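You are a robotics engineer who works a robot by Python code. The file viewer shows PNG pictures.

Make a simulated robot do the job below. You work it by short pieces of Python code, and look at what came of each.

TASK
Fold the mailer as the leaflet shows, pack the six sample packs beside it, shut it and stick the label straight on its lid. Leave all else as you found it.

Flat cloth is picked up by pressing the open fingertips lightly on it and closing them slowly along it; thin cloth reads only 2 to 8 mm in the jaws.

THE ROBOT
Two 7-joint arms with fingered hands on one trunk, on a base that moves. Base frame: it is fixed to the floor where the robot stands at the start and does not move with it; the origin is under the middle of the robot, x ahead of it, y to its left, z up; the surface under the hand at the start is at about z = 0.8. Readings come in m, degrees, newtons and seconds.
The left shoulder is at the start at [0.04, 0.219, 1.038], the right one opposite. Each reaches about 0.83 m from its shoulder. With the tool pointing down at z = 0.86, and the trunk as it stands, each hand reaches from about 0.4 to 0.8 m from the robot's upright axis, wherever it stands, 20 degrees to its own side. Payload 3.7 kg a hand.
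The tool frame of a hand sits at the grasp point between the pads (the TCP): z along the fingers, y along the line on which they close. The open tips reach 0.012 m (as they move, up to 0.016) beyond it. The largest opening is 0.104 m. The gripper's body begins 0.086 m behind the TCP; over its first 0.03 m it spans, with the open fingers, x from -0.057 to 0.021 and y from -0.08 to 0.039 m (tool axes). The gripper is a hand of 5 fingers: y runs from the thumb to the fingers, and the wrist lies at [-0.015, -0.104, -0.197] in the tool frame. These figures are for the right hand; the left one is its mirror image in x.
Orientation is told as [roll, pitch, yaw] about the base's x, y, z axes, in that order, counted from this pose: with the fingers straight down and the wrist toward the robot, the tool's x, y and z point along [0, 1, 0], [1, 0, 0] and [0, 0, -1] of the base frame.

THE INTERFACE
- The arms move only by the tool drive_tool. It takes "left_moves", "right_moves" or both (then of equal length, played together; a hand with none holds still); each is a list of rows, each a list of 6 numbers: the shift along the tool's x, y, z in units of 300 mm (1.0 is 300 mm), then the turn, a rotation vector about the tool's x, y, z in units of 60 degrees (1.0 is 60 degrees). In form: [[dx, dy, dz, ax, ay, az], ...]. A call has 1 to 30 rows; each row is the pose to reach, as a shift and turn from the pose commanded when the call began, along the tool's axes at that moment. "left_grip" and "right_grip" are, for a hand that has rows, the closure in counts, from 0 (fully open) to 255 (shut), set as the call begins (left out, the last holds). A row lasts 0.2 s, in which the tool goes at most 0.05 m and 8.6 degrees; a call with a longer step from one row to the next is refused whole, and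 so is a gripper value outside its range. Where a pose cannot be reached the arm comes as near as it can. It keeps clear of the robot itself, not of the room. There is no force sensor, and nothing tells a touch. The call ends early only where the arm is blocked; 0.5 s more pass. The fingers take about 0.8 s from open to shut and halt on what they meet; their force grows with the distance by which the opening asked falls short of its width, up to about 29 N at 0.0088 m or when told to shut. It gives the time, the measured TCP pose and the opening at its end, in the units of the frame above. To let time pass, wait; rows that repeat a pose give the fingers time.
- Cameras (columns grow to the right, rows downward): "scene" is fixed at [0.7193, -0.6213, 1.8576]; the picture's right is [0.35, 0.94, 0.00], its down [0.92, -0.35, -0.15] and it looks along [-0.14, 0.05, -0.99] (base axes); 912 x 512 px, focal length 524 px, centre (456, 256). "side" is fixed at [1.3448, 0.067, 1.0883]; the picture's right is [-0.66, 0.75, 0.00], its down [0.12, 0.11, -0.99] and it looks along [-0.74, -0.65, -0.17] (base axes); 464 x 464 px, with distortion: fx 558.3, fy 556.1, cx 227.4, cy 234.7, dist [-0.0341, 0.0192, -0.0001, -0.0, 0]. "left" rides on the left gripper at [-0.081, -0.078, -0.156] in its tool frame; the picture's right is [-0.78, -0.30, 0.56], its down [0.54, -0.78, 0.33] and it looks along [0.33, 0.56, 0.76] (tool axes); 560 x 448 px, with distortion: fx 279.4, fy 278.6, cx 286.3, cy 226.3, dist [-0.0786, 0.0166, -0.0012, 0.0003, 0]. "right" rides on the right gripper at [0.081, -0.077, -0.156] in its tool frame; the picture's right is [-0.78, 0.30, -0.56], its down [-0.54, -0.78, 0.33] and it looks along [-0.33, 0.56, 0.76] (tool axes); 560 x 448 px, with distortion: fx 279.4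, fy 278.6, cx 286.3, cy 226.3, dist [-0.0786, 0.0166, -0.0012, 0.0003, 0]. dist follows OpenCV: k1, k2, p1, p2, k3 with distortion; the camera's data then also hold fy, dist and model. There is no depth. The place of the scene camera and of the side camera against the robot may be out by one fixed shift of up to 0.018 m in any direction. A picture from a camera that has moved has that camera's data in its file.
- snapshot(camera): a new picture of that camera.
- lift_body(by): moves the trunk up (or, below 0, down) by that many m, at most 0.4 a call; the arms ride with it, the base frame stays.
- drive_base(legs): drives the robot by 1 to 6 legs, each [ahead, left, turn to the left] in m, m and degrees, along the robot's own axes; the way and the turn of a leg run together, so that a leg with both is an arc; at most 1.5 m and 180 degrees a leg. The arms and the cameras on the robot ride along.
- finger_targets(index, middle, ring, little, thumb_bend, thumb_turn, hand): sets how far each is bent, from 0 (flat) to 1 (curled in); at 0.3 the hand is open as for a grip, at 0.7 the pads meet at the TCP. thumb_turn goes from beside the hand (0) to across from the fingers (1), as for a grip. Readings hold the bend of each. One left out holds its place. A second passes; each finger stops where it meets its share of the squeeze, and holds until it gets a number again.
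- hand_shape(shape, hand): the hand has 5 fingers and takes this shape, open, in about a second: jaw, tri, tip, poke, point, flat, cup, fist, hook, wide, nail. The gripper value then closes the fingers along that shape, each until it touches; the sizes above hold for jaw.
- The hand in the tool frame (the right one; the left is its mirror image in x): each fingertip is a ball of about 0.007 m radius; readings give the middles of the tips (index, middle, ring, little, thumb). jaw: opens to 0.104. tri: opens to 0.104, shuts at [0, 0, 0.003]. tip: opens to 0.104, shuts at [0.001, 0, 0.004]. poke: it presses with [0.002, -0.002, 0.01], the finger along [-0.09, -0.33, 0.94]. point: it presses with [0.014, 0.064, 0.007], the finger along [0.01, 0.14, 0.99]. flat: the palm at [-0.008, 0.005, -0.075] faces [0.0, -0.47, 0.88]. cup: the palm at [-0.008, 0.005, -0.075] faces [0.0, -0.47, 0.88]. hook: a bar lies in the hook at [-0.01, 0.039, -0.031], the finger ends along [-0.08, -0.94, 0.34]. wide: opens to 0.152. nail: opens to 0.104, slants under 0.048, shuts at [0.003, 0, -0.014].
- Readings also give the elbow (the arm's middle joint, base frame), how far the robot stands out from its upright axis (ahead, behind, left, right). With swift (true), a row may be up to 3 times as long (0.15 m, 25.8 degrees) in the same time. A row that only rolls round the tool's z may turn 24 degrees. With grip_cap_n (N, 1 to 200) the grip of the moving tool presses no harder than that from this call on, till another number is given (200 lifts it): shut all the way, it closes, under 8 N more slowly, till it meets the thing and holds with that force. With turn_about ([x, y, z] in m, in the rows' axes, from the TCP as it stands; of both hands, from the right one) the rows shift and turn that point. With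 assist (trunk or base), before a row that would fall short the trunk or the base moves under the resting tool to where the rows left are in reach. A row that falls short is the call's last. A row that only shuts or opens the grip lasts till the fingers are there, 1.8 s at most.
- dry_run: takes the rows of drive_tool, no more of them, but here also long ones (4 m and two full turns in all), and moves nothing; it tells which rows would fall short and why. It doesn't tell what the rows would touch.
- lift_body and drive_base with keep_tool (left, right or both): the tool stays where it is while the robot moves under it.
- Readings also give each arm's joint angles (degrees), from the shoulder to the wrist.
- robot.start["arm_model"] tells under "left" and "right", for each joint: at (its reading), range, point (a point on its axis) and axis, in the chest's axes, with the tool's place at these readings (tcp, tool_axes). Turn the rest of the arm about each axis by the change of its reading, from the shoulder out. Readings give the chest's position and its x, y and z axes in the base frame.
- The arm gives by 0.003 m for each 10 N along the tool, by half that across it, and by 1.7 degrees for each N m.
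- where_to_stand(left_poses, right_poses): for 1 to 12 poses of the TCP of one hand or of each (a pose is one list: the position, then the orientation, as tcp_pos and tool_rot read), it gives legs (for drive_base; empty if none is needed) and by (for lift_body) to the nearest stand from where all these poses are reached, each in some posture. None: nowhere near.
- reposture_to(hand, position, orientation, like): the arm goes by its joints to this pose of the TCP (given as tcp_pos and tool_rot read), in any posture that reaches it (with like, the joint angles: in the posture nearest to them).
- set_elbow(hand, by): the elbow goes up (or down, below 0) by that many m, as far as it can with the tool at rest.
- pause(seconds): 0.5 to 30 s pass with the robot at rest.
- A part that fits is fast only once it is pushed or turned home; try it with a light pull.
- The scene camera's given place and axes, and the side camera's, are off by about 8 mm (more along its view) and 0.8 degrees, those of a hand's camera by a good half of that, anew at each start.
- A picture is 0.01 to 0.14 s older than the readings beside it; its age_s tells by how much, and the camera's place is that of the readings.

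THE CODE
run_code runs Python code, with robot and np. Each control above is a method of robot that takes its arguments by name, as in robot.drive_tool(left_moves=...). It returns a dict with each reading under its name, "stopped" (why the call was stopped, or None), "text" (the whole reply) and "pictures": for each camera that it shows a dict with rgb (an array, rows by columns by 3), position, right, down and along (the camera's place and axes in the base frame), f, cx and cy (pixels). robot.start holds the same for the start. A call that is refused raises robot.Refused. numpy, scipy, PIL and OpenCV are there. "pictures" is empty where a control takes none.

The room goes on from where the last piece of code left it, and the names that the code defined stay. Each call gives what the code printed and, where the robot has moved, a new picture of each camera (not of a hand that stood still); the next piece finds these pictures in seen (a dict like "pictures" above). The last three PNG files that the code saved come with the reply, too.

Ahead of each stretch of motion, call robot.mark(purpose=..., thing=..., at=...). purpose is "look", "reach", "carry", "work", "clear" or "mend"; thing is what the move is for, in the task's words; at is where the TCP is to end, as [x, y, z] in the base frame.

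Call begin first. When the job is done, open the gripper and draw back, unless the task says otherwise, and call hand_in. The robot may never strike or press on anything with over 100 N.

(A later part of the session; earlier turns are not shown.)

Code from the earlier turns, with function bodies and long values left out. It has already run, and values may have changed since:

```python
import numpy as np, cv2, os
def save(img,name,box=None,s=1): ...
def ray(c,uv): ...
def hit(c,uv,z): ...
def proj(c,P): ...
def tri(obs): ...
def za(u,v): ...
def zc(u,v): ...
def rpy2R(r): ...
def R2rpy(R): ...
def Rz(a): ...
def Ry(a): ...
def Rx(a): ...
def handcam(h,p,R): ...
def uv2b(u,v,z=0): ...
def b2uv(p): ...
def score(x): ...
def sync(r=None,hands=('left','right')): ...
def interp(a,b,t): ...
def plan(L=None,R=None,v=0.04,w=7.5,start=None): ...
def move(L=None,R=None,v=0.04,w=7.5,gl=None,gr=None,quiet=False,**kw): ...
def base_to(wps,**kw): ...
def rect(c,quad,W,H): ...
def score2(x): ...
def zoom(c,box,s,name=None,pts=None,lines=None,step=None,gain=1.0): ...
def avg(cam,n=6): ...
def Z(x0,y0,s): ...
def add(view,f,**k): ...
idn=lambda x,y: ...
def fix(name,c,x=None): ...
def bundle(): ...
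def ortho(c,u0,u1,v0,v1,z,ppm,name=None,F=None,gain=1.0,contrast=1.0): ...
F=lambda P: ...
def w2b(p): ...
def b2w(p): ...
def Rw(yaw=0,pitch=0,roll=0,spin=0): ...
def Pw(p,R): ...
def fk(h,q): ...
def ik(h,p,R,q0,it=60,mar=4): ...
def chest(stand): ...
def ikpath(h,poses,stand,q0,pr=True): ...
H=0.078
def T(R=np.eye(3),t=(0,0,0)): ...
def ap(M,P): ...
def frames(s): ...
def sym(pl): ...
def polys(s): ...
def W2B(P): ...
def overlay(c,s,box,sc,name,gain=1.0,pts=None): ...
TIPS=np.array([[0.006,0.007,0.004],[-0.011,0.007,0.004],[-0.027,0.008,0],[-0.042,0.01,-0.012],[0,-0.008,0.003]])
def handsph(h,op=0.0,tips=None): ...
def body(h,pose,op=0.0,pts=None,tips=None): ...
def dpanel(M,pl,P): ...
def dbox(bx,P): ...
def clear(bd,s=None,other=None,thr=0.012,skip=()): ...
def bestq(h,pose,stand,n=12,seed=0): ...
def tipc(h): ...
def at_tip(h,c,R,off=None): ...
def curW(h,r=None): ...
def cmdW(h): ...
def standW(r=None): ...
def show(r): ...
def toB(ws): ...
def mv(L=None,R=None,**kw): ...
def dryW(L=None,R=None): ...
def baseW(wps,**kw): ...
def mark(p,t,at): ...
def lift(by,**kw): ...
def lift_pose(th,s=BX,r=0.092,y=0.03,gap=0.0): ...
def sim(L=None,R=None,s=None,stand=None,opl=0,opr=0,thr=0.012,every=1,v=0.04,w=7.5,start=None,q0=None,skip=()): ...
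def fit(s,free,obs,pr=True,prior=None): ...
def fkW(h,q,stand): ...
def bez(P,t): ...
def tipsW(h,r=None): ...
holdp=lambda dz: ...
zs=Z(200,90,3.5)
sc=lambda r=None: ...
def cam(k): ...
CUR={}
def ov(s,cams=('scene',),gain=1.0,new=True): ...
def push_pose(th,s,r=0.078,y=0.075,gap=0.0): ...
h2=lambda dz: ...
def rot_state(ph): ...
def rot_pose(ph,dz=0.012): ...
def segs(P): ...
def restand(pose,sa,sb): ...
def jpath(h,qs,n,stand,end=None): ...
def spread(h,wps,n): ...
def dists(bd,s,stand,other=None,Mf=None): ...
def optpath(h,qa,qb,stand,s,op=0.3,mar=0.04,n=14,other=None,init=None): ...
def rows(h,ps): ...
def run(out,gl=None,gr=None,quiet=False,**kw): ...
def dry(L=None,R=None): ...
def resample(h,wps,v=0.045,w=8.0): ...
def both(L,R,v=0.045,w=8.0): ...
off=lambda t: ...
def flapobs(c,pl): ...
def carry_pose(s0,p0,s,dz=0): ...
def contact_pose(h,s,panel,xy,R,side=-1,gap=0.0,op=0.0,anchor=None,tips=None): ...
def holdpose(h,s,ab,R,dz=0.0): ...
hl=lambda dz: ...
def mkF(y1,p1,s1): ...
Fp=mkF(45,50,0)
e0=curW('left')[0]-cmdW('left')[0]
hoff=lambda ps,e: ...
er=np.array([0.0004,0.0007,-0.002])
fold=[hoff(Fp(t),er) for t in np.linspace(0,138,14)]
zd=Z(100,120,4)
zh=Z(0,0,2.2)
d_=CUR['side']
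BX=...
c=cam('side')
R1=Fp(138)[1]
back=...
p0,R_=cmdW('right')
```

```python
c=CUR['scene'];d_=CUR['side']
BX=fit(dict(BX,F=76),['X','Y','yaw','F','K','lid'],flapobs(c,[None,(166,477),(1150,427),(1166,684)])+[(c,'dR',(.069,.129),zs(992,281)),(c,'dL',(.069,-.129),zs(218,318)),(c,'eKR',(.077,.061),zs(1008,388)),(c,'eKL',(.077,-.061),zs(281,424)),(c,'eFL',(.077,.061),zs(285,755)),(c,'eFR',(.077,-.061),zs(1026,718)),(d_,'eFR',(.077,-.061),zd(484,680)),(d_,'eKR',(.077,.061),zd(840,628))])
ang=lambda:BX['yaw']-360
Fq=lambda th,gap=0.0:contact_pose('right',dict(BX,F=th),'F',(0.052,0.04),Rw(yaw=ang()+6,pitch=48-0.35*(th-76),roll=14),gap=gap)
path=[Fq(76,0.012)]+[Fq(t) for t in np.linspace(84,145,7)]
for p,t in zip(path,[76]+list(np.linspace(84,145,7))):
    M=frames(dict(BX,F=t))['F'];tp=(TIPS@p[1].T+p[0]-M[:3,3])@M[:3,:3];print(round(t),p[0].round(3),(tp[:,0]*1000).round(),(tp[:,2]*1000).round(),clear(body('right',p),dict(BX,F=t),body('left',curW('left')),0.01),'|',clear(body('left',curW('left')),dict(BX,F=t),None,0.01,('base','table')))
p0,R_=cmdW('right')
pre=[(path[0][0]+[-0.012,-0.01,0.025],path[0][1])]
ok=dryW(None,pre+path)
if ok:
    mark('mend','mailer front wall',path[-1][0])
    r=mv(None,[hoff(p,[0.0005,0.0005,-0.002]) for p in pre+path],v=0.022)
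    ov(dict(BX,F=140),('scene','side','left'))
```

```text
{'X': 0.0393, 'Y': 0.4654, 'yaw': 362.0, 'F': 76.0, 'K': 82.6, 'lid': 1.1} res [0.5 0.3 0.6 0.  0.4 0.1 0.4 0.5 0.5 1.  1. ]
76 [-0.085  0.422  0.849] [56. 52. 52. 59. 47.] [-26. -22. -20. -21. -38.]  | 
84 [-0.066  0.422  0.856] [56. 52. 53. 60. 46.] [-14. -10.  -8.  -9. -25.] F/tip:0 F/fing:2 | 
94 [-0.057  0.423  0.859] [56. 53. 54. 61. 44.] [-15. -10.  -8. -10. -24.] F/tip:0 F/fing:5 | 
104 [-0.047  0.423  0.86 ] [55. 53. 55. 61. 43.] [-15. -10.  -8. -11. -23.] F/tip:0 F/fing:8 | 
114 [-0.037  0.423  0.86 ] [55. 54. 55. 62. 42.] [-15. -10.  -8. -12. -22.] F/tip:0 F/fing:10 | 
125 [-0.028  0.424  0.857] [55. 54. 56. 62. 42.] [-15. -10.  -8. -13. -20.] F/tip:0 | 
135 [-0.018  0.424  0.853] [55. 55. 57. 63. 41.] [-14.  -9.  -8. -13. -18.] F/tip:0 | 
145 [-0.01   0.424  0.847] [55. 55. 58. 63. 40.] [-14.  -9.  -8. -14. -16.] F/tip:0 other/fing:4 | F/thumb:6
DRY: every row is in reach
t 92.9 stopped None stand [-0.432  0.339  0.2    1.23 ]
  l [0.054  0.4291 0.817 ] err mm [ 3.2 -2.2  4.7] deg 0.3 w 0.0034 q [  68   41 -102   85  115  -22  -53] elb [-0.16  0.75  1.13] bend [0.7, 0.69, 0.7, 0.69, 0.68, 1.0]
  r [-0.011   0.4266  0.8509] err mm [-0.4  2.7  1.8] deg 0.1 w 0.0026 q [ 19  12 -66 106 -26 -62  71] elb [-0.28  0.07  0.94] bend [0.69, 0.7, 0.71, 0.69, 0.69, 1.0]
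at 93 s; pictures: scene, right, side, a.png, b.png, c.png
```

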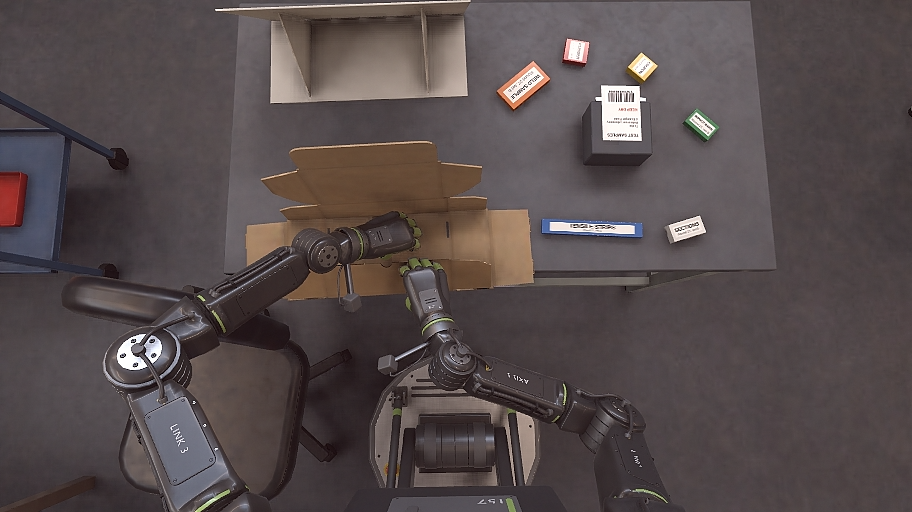

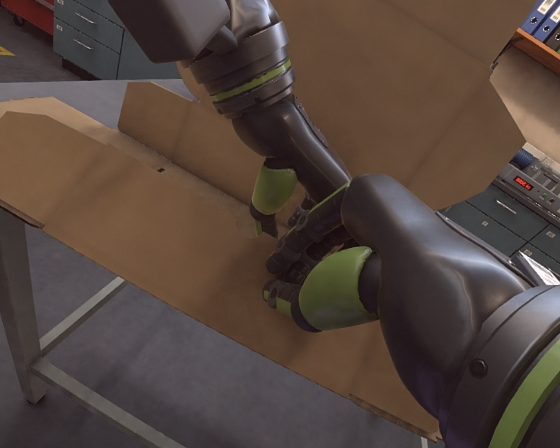

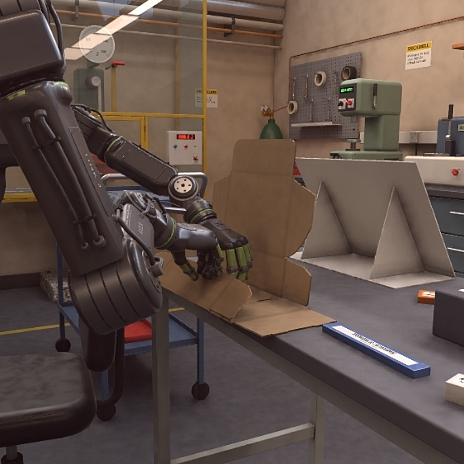

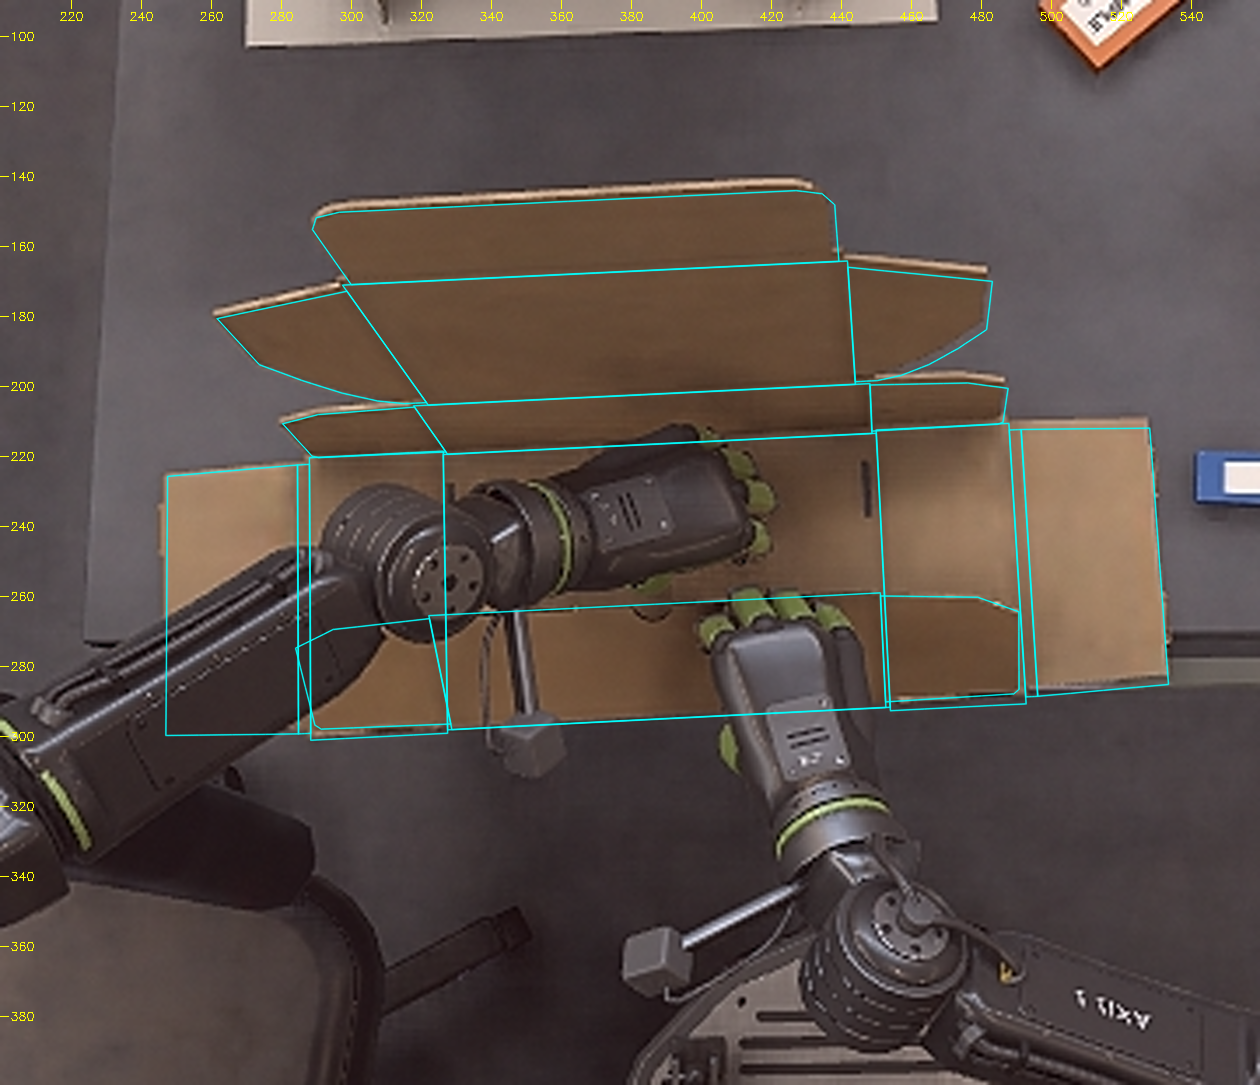

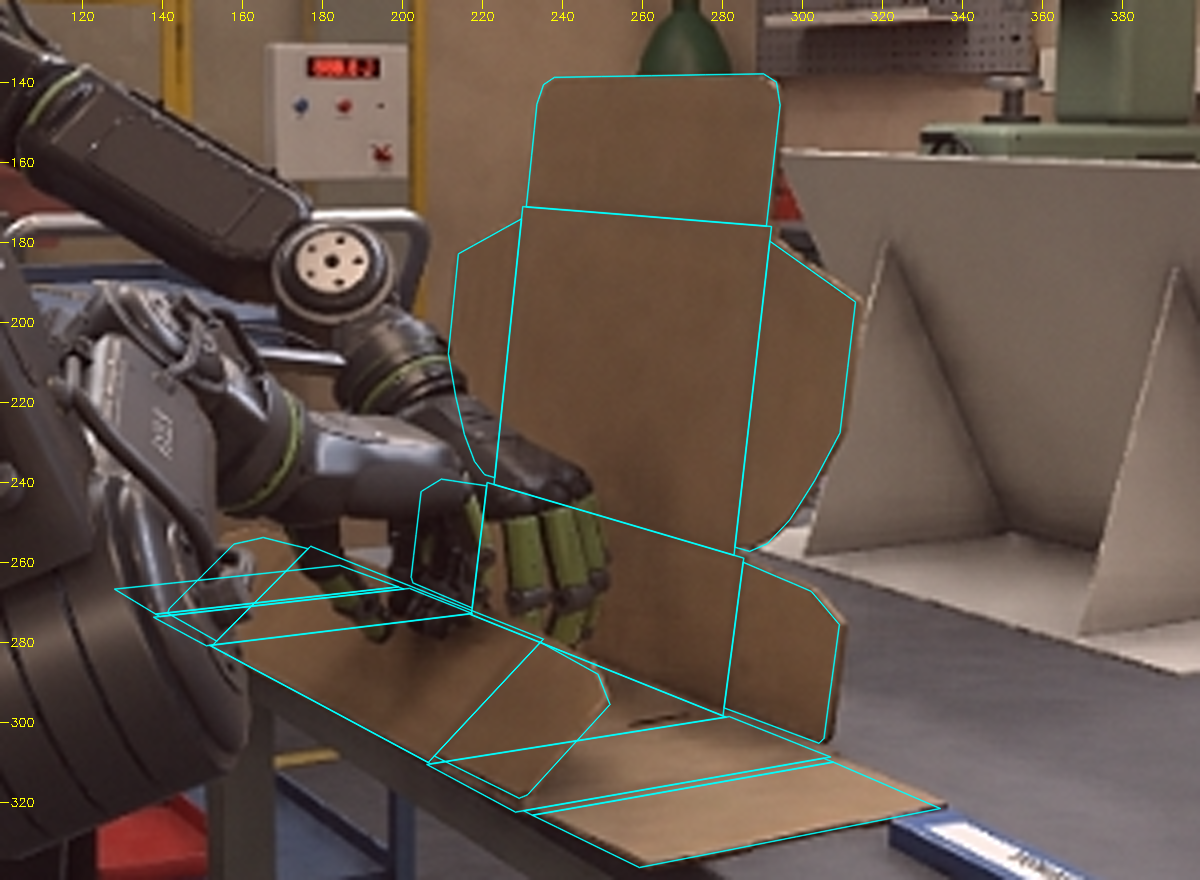

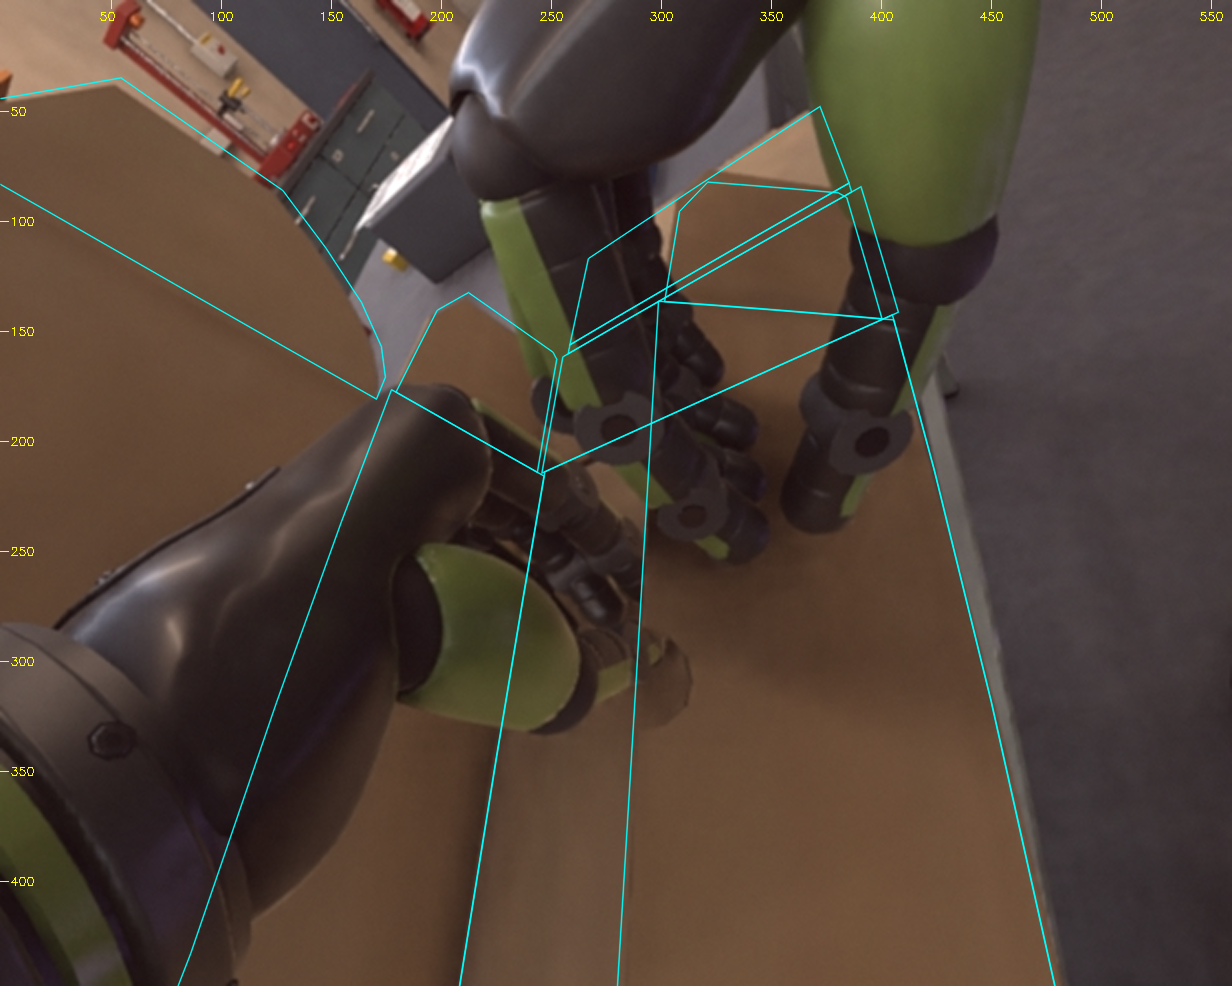

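```python
mark('clear','mailer front wall',Fq(76,0.012)[0])
r=mv(None,[Fq(t,g) for t,g in((130,0.001),(115,0.002),(100,0.003),(86,0.006),(76,0.014))],v=0.024)
ov(dict(BX,F=84),('scene','side'))
```

```text
t 95.0 stopped None stand [-0.431  0.34   0.2    1.229]
  l [0.0572 0.4301 0.8169] err mm [ 6.5 -1.2  4.6] deg 0.4 w 0.0025 q [  68   41 -102   85  115  -22  -53] elb [-0.16  0.75  1.13] bend [0.7, 0.69, 0.7, 0.69, 0.69, 1.0]
  r [-0.0865  0.4219  0.8486] err mm [0.1 0.2 0. ] deg 0.3 w 0.0025 q [  5  16 -76 104 -76 -57  98] elb [-0.36  0.05  0.92] bend [0.69, 0.69, 0.68, 0.69, 0.69, 1.0]
at 95 s; pictures: scene, right, side, a.png, b.png
```

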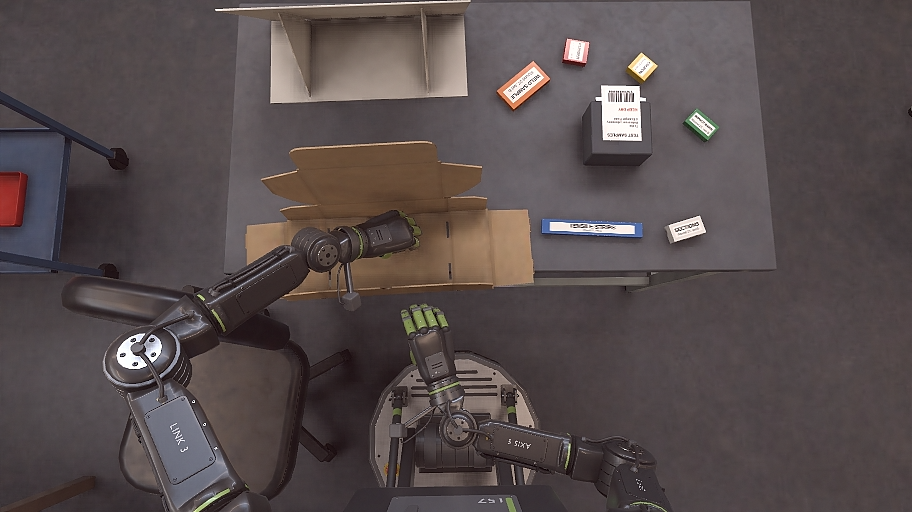

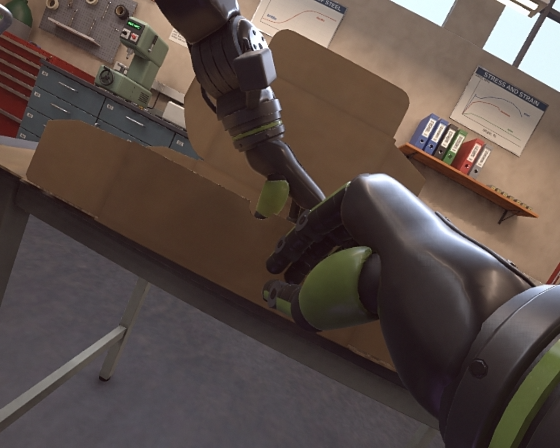

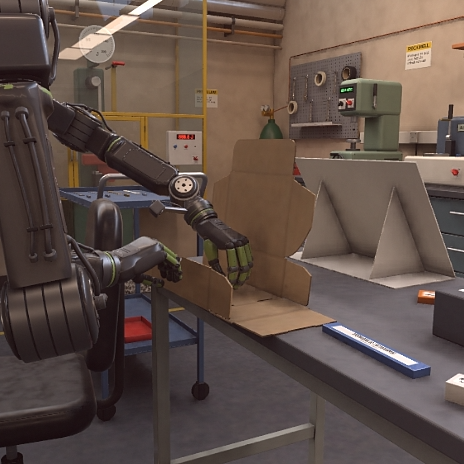

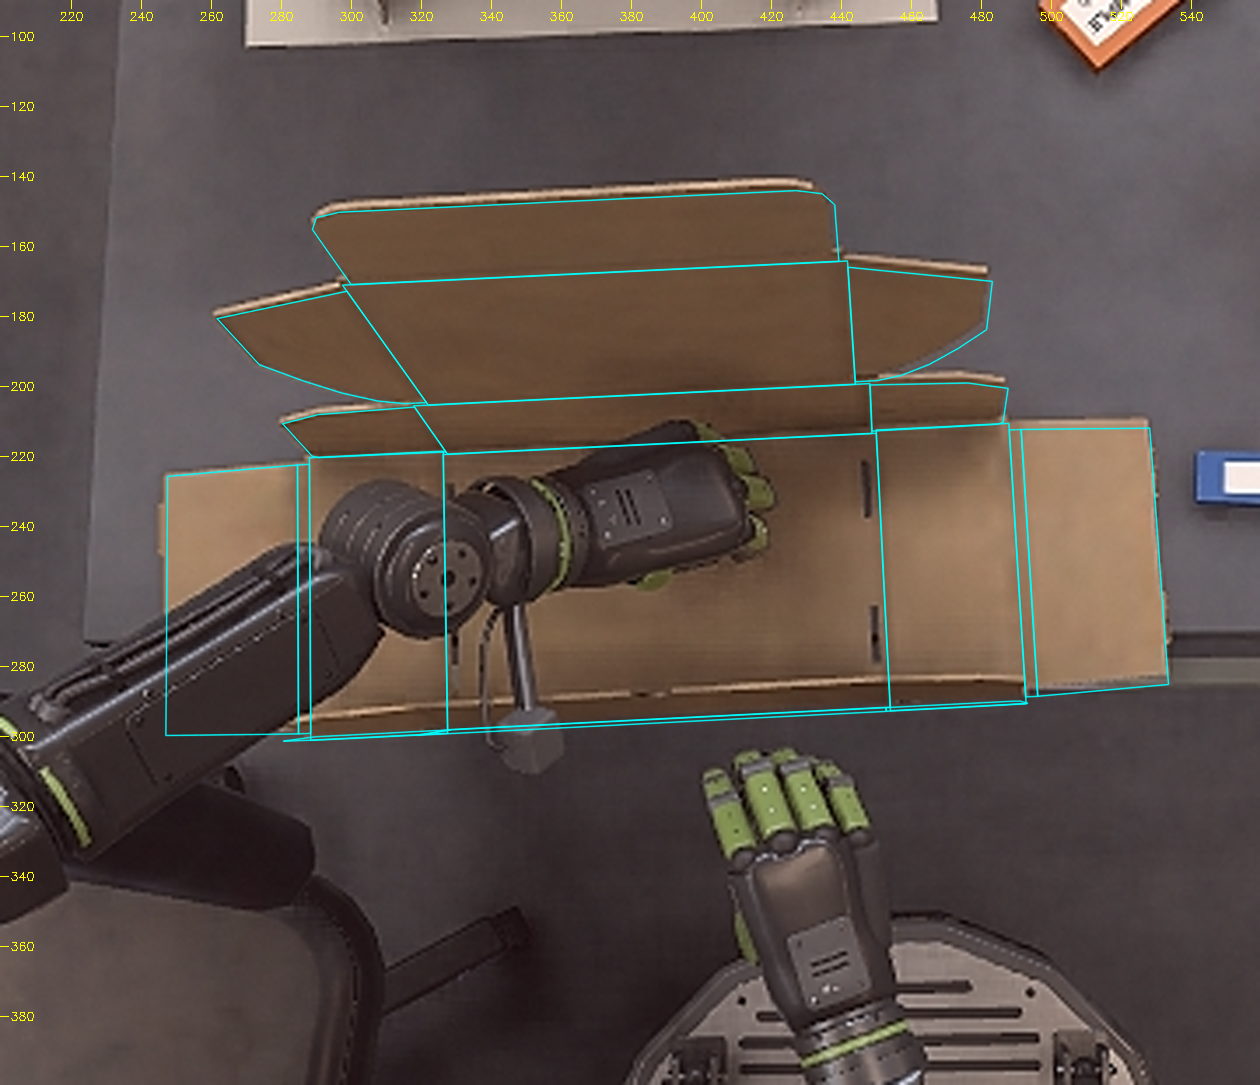

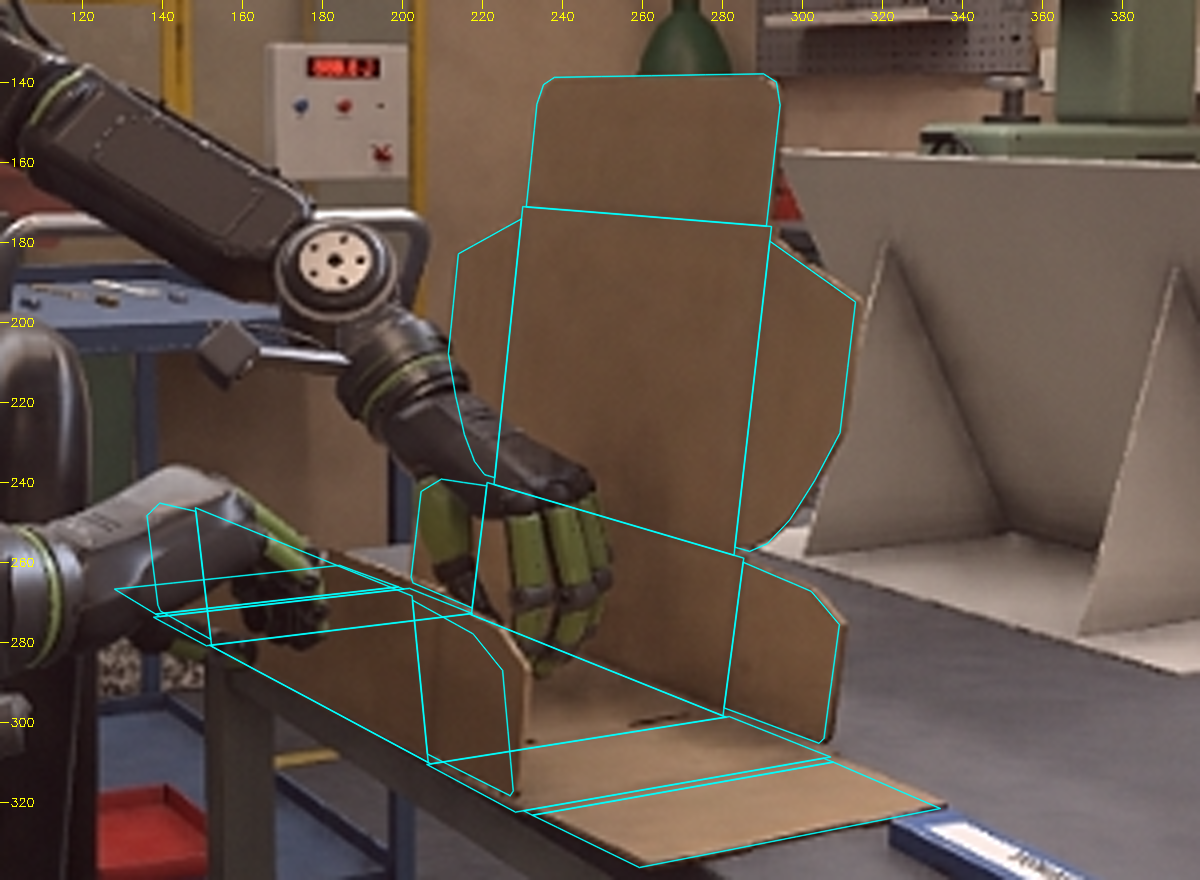

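```python
c=CUR['scene'];d_=CUR['side']
BX=fit(dict(BX,F=93),['X','Y','yaw','F','K','lid'],flapobs(c,[None,(164,473),(1147,418),(1165,676)])+[(c,'dR',(.069,.129),zs(988,269)),(c,'dL',(.069,-.129),zs(214,314)),(c,'eKR',(.077,.061),zs(1004,379)),(c,'eKL',(.077,-.061),zs(278,419)),(c,'F',[(H,-.12),(H,.12)],zs(480,706)),(c,'F',[(H,-.12),(H,.12)],zs(850,680)),(d_,'eFR',(.077,-.061),zd(529,667)),(d_,'eKR',(.077,.061),zd(846,622)),(d_,'eFR',(.077,-.008),zd(521,787))])
ov(BX,('scene','side','left'))
```

```text
{'X': 0.0423, 'Y': 0.4667, 'yaw': 362.4, 'F': 92.8, 'K': 81.7, 'lid': 2.0} res [0.3 0.6 0.4 0.5 0.5 0.1 0.3 0.5 0.9 0.5 0.1 0.7]
at 95 s; pictures: a.png, b.png, c.png
```

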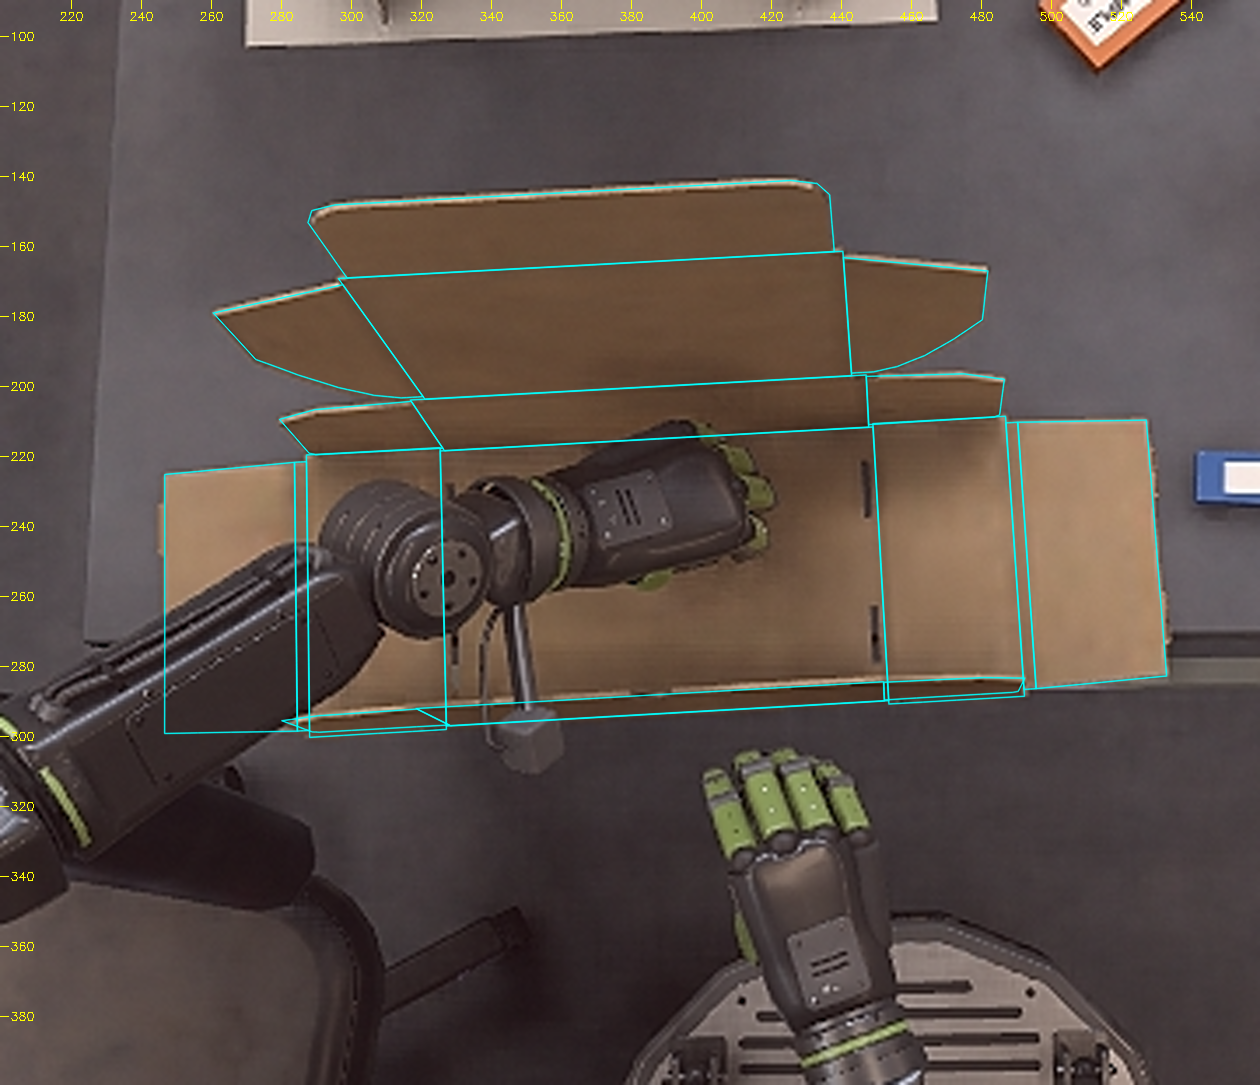

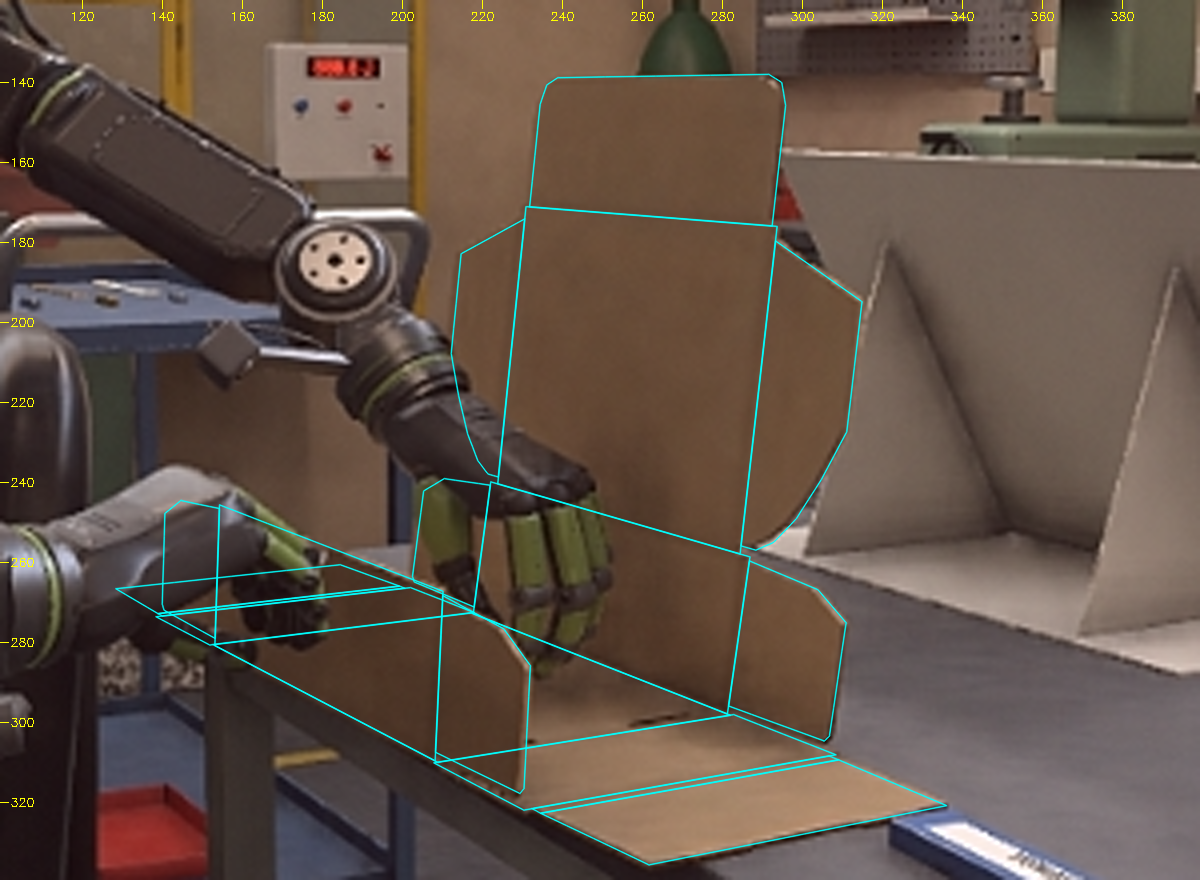

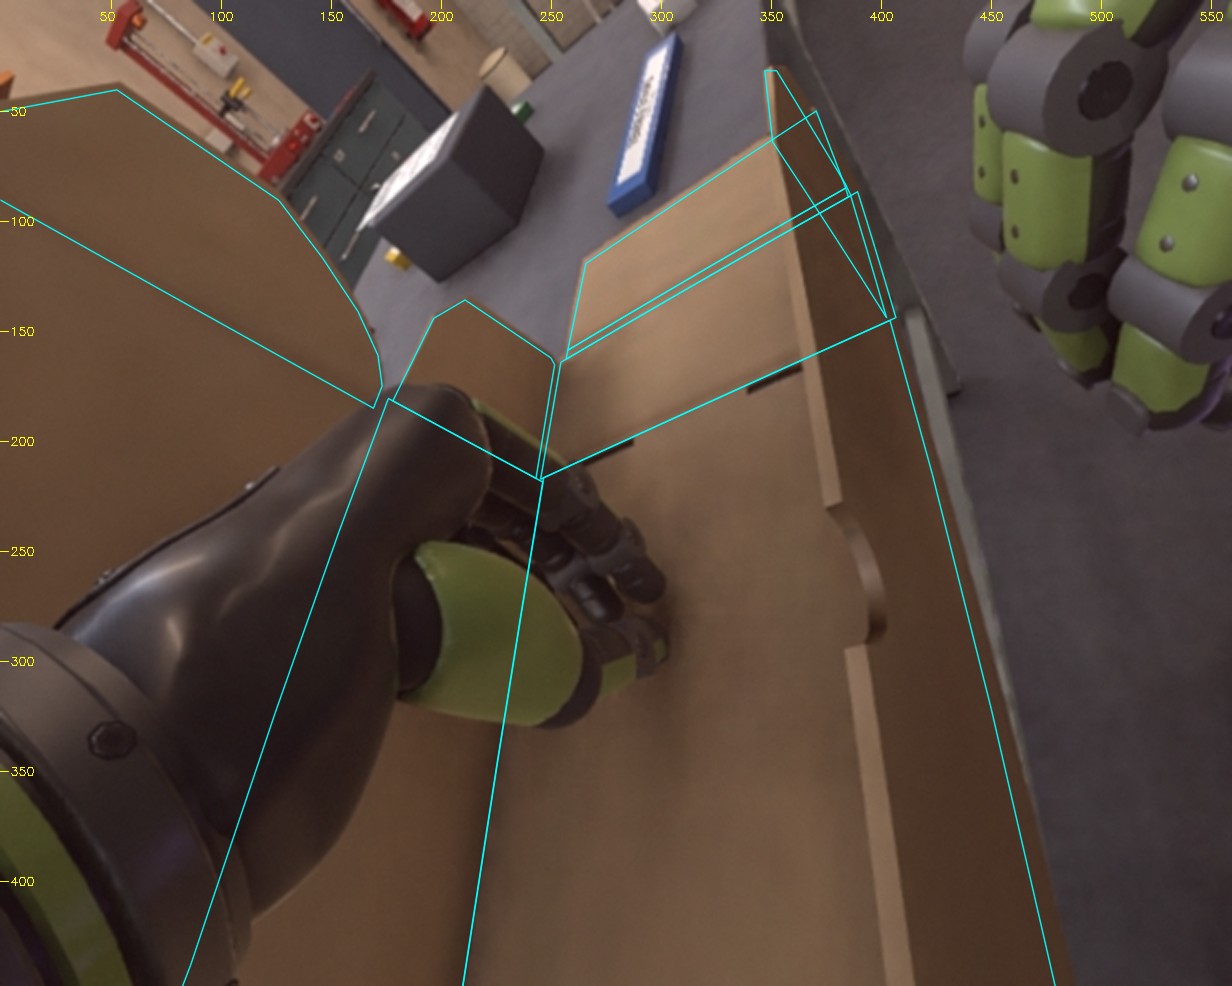

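```python
Rp=Rw(yaw=ang()+12,pitch=4,roll=10)
Fi=lambda th,gap=0.0:contact_pose('right',dict(BX,F=th),'F',(0.056,0.088),Rp,side=1,gap=gap,anchor=TIPS[4])
p0,R_=cmdW('right')
ins=Fi(93,0.007)
path=[(np.array([-0.075,0.39,0.90]),Rw(10,28,12)),(ins[0]+[-0.012,0,0.045],Rp),ins]+[Fi(t) for t in(85,74,63)]
out=[Fi(78,0.002),Fi(90,0.004),(Fi(90,0.004)[0]+[0,-0.01,0.045],Rp)]
sim(None,path+out,dict(BX),every=2,thr=0.008,v=0.025)
for t in(85,74,63): print(Fi(t)[0],clear(body('right',Fi(t)),dict(BX,F=t),body('left',curW('left')),0.008))
if dryW(None,path+out):
    mark('mend','mailer front wall',path[-1][0])
    r=mv(None,path,v=[0.035,0.03,0.025,0.014,0.014,0.014])
    c=cam('side');overlay(c,dict(BX,F=63),(100,120,400,340),4,'c.png')
    r=mv(None,out,v=0.02)
    ov(dict(BX,F=86),('side','left'))
```

```text
0 r [-0.083  0.411  0.866] [  5  18 -72 113 -62 -57  85] 
2 r [-0.075  0.39   0.9  ] [  9  19 -66 126 -34 -68  64] 
4 r [-0.041  0.384  0.904] [ 19  16 -58 123 -10 -77  55] 
6 r [-0.007  0.378  0.908] [ 29  13 -52 115  10 -85  48] 
8 r [0.005 0.378 0.863] [ 26  14 -53 108   8 -76  48] F/thumb:7 other/tip:7 other/fing:0
10 r [-0.032  0.377  0.866] [ 23  15 -55 115   5 -79  51] F/tip:-2 F/fing:7
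12 r [-0.024  0.377  0.867] [ 24  15 -55 114   6 -79  50] F/tip:-7 F/thumb:3
14 r [-0.004  0.373  0.887] [ 28  15 -53 113  10 -81  49] 
15 r [-0.004  0.368  0.91 ] [ 30  15 -52 116  12 -84  49] 
[-0.0157  0.3773  0.8657] F/tip:4 F/thumb:0
[-0.0316  0.3766  0.8655] F/tip:1 F/thumb:0
[-0.0455  0.376   0.862 ] F/tip:0 F/thumb:1
DRY: every row is in reach
t 98.5 stopped None stand [-0.43   0.339  0.2    1.229]
  l [0.0563 0.4304 0.8164] err mm [ 5.5 -0.8  4.1] deg 0.4 w 0.0047 q [  68   41 -102   85  115  -22  -53] elb [-0.16  0.75  1.13] bend [0.7, 0.69, 0.7, 0.69, 0.68, 1.0]
  r [-0.0452  0.3771  0.8627] err mm [0.3 1.1 0.7] deg 0.2 w 0.0011 q [ 22  15 -56 117   3 -80  51] elb [-0.27  0.05  0.95] bend [0.69, 0.69, 0.69, 0.69, 0.7, 1.0]
t 100.2 stopped None stand [-0.43   0.339  0.2    1.229]
  l [0.0548 0.4289 0.8177] err mm [ 4.  -2.3  5.4] deg 0.4 w 0.0009 q [  68   41 -102   85  115  -22  -52] elb [-0.16  0.75  1.13] bend [0.7, 0.69, 0.7, 0.69, 0.71, 1.0]
  r [-0.0034  0.3694  0.9088] err mm [ 0.9  1.6 -0.7] deg 0.2 w 0.0017 q [ 30  14 -52 115  12 -85  48] elb [-0.23  0.06  0.96] bend [0.69, 0.69, 0.69, 0.69, 0.69, 1.0]
at 100 s; pictures: scene, right, side, c.png, a.png, b.png
```

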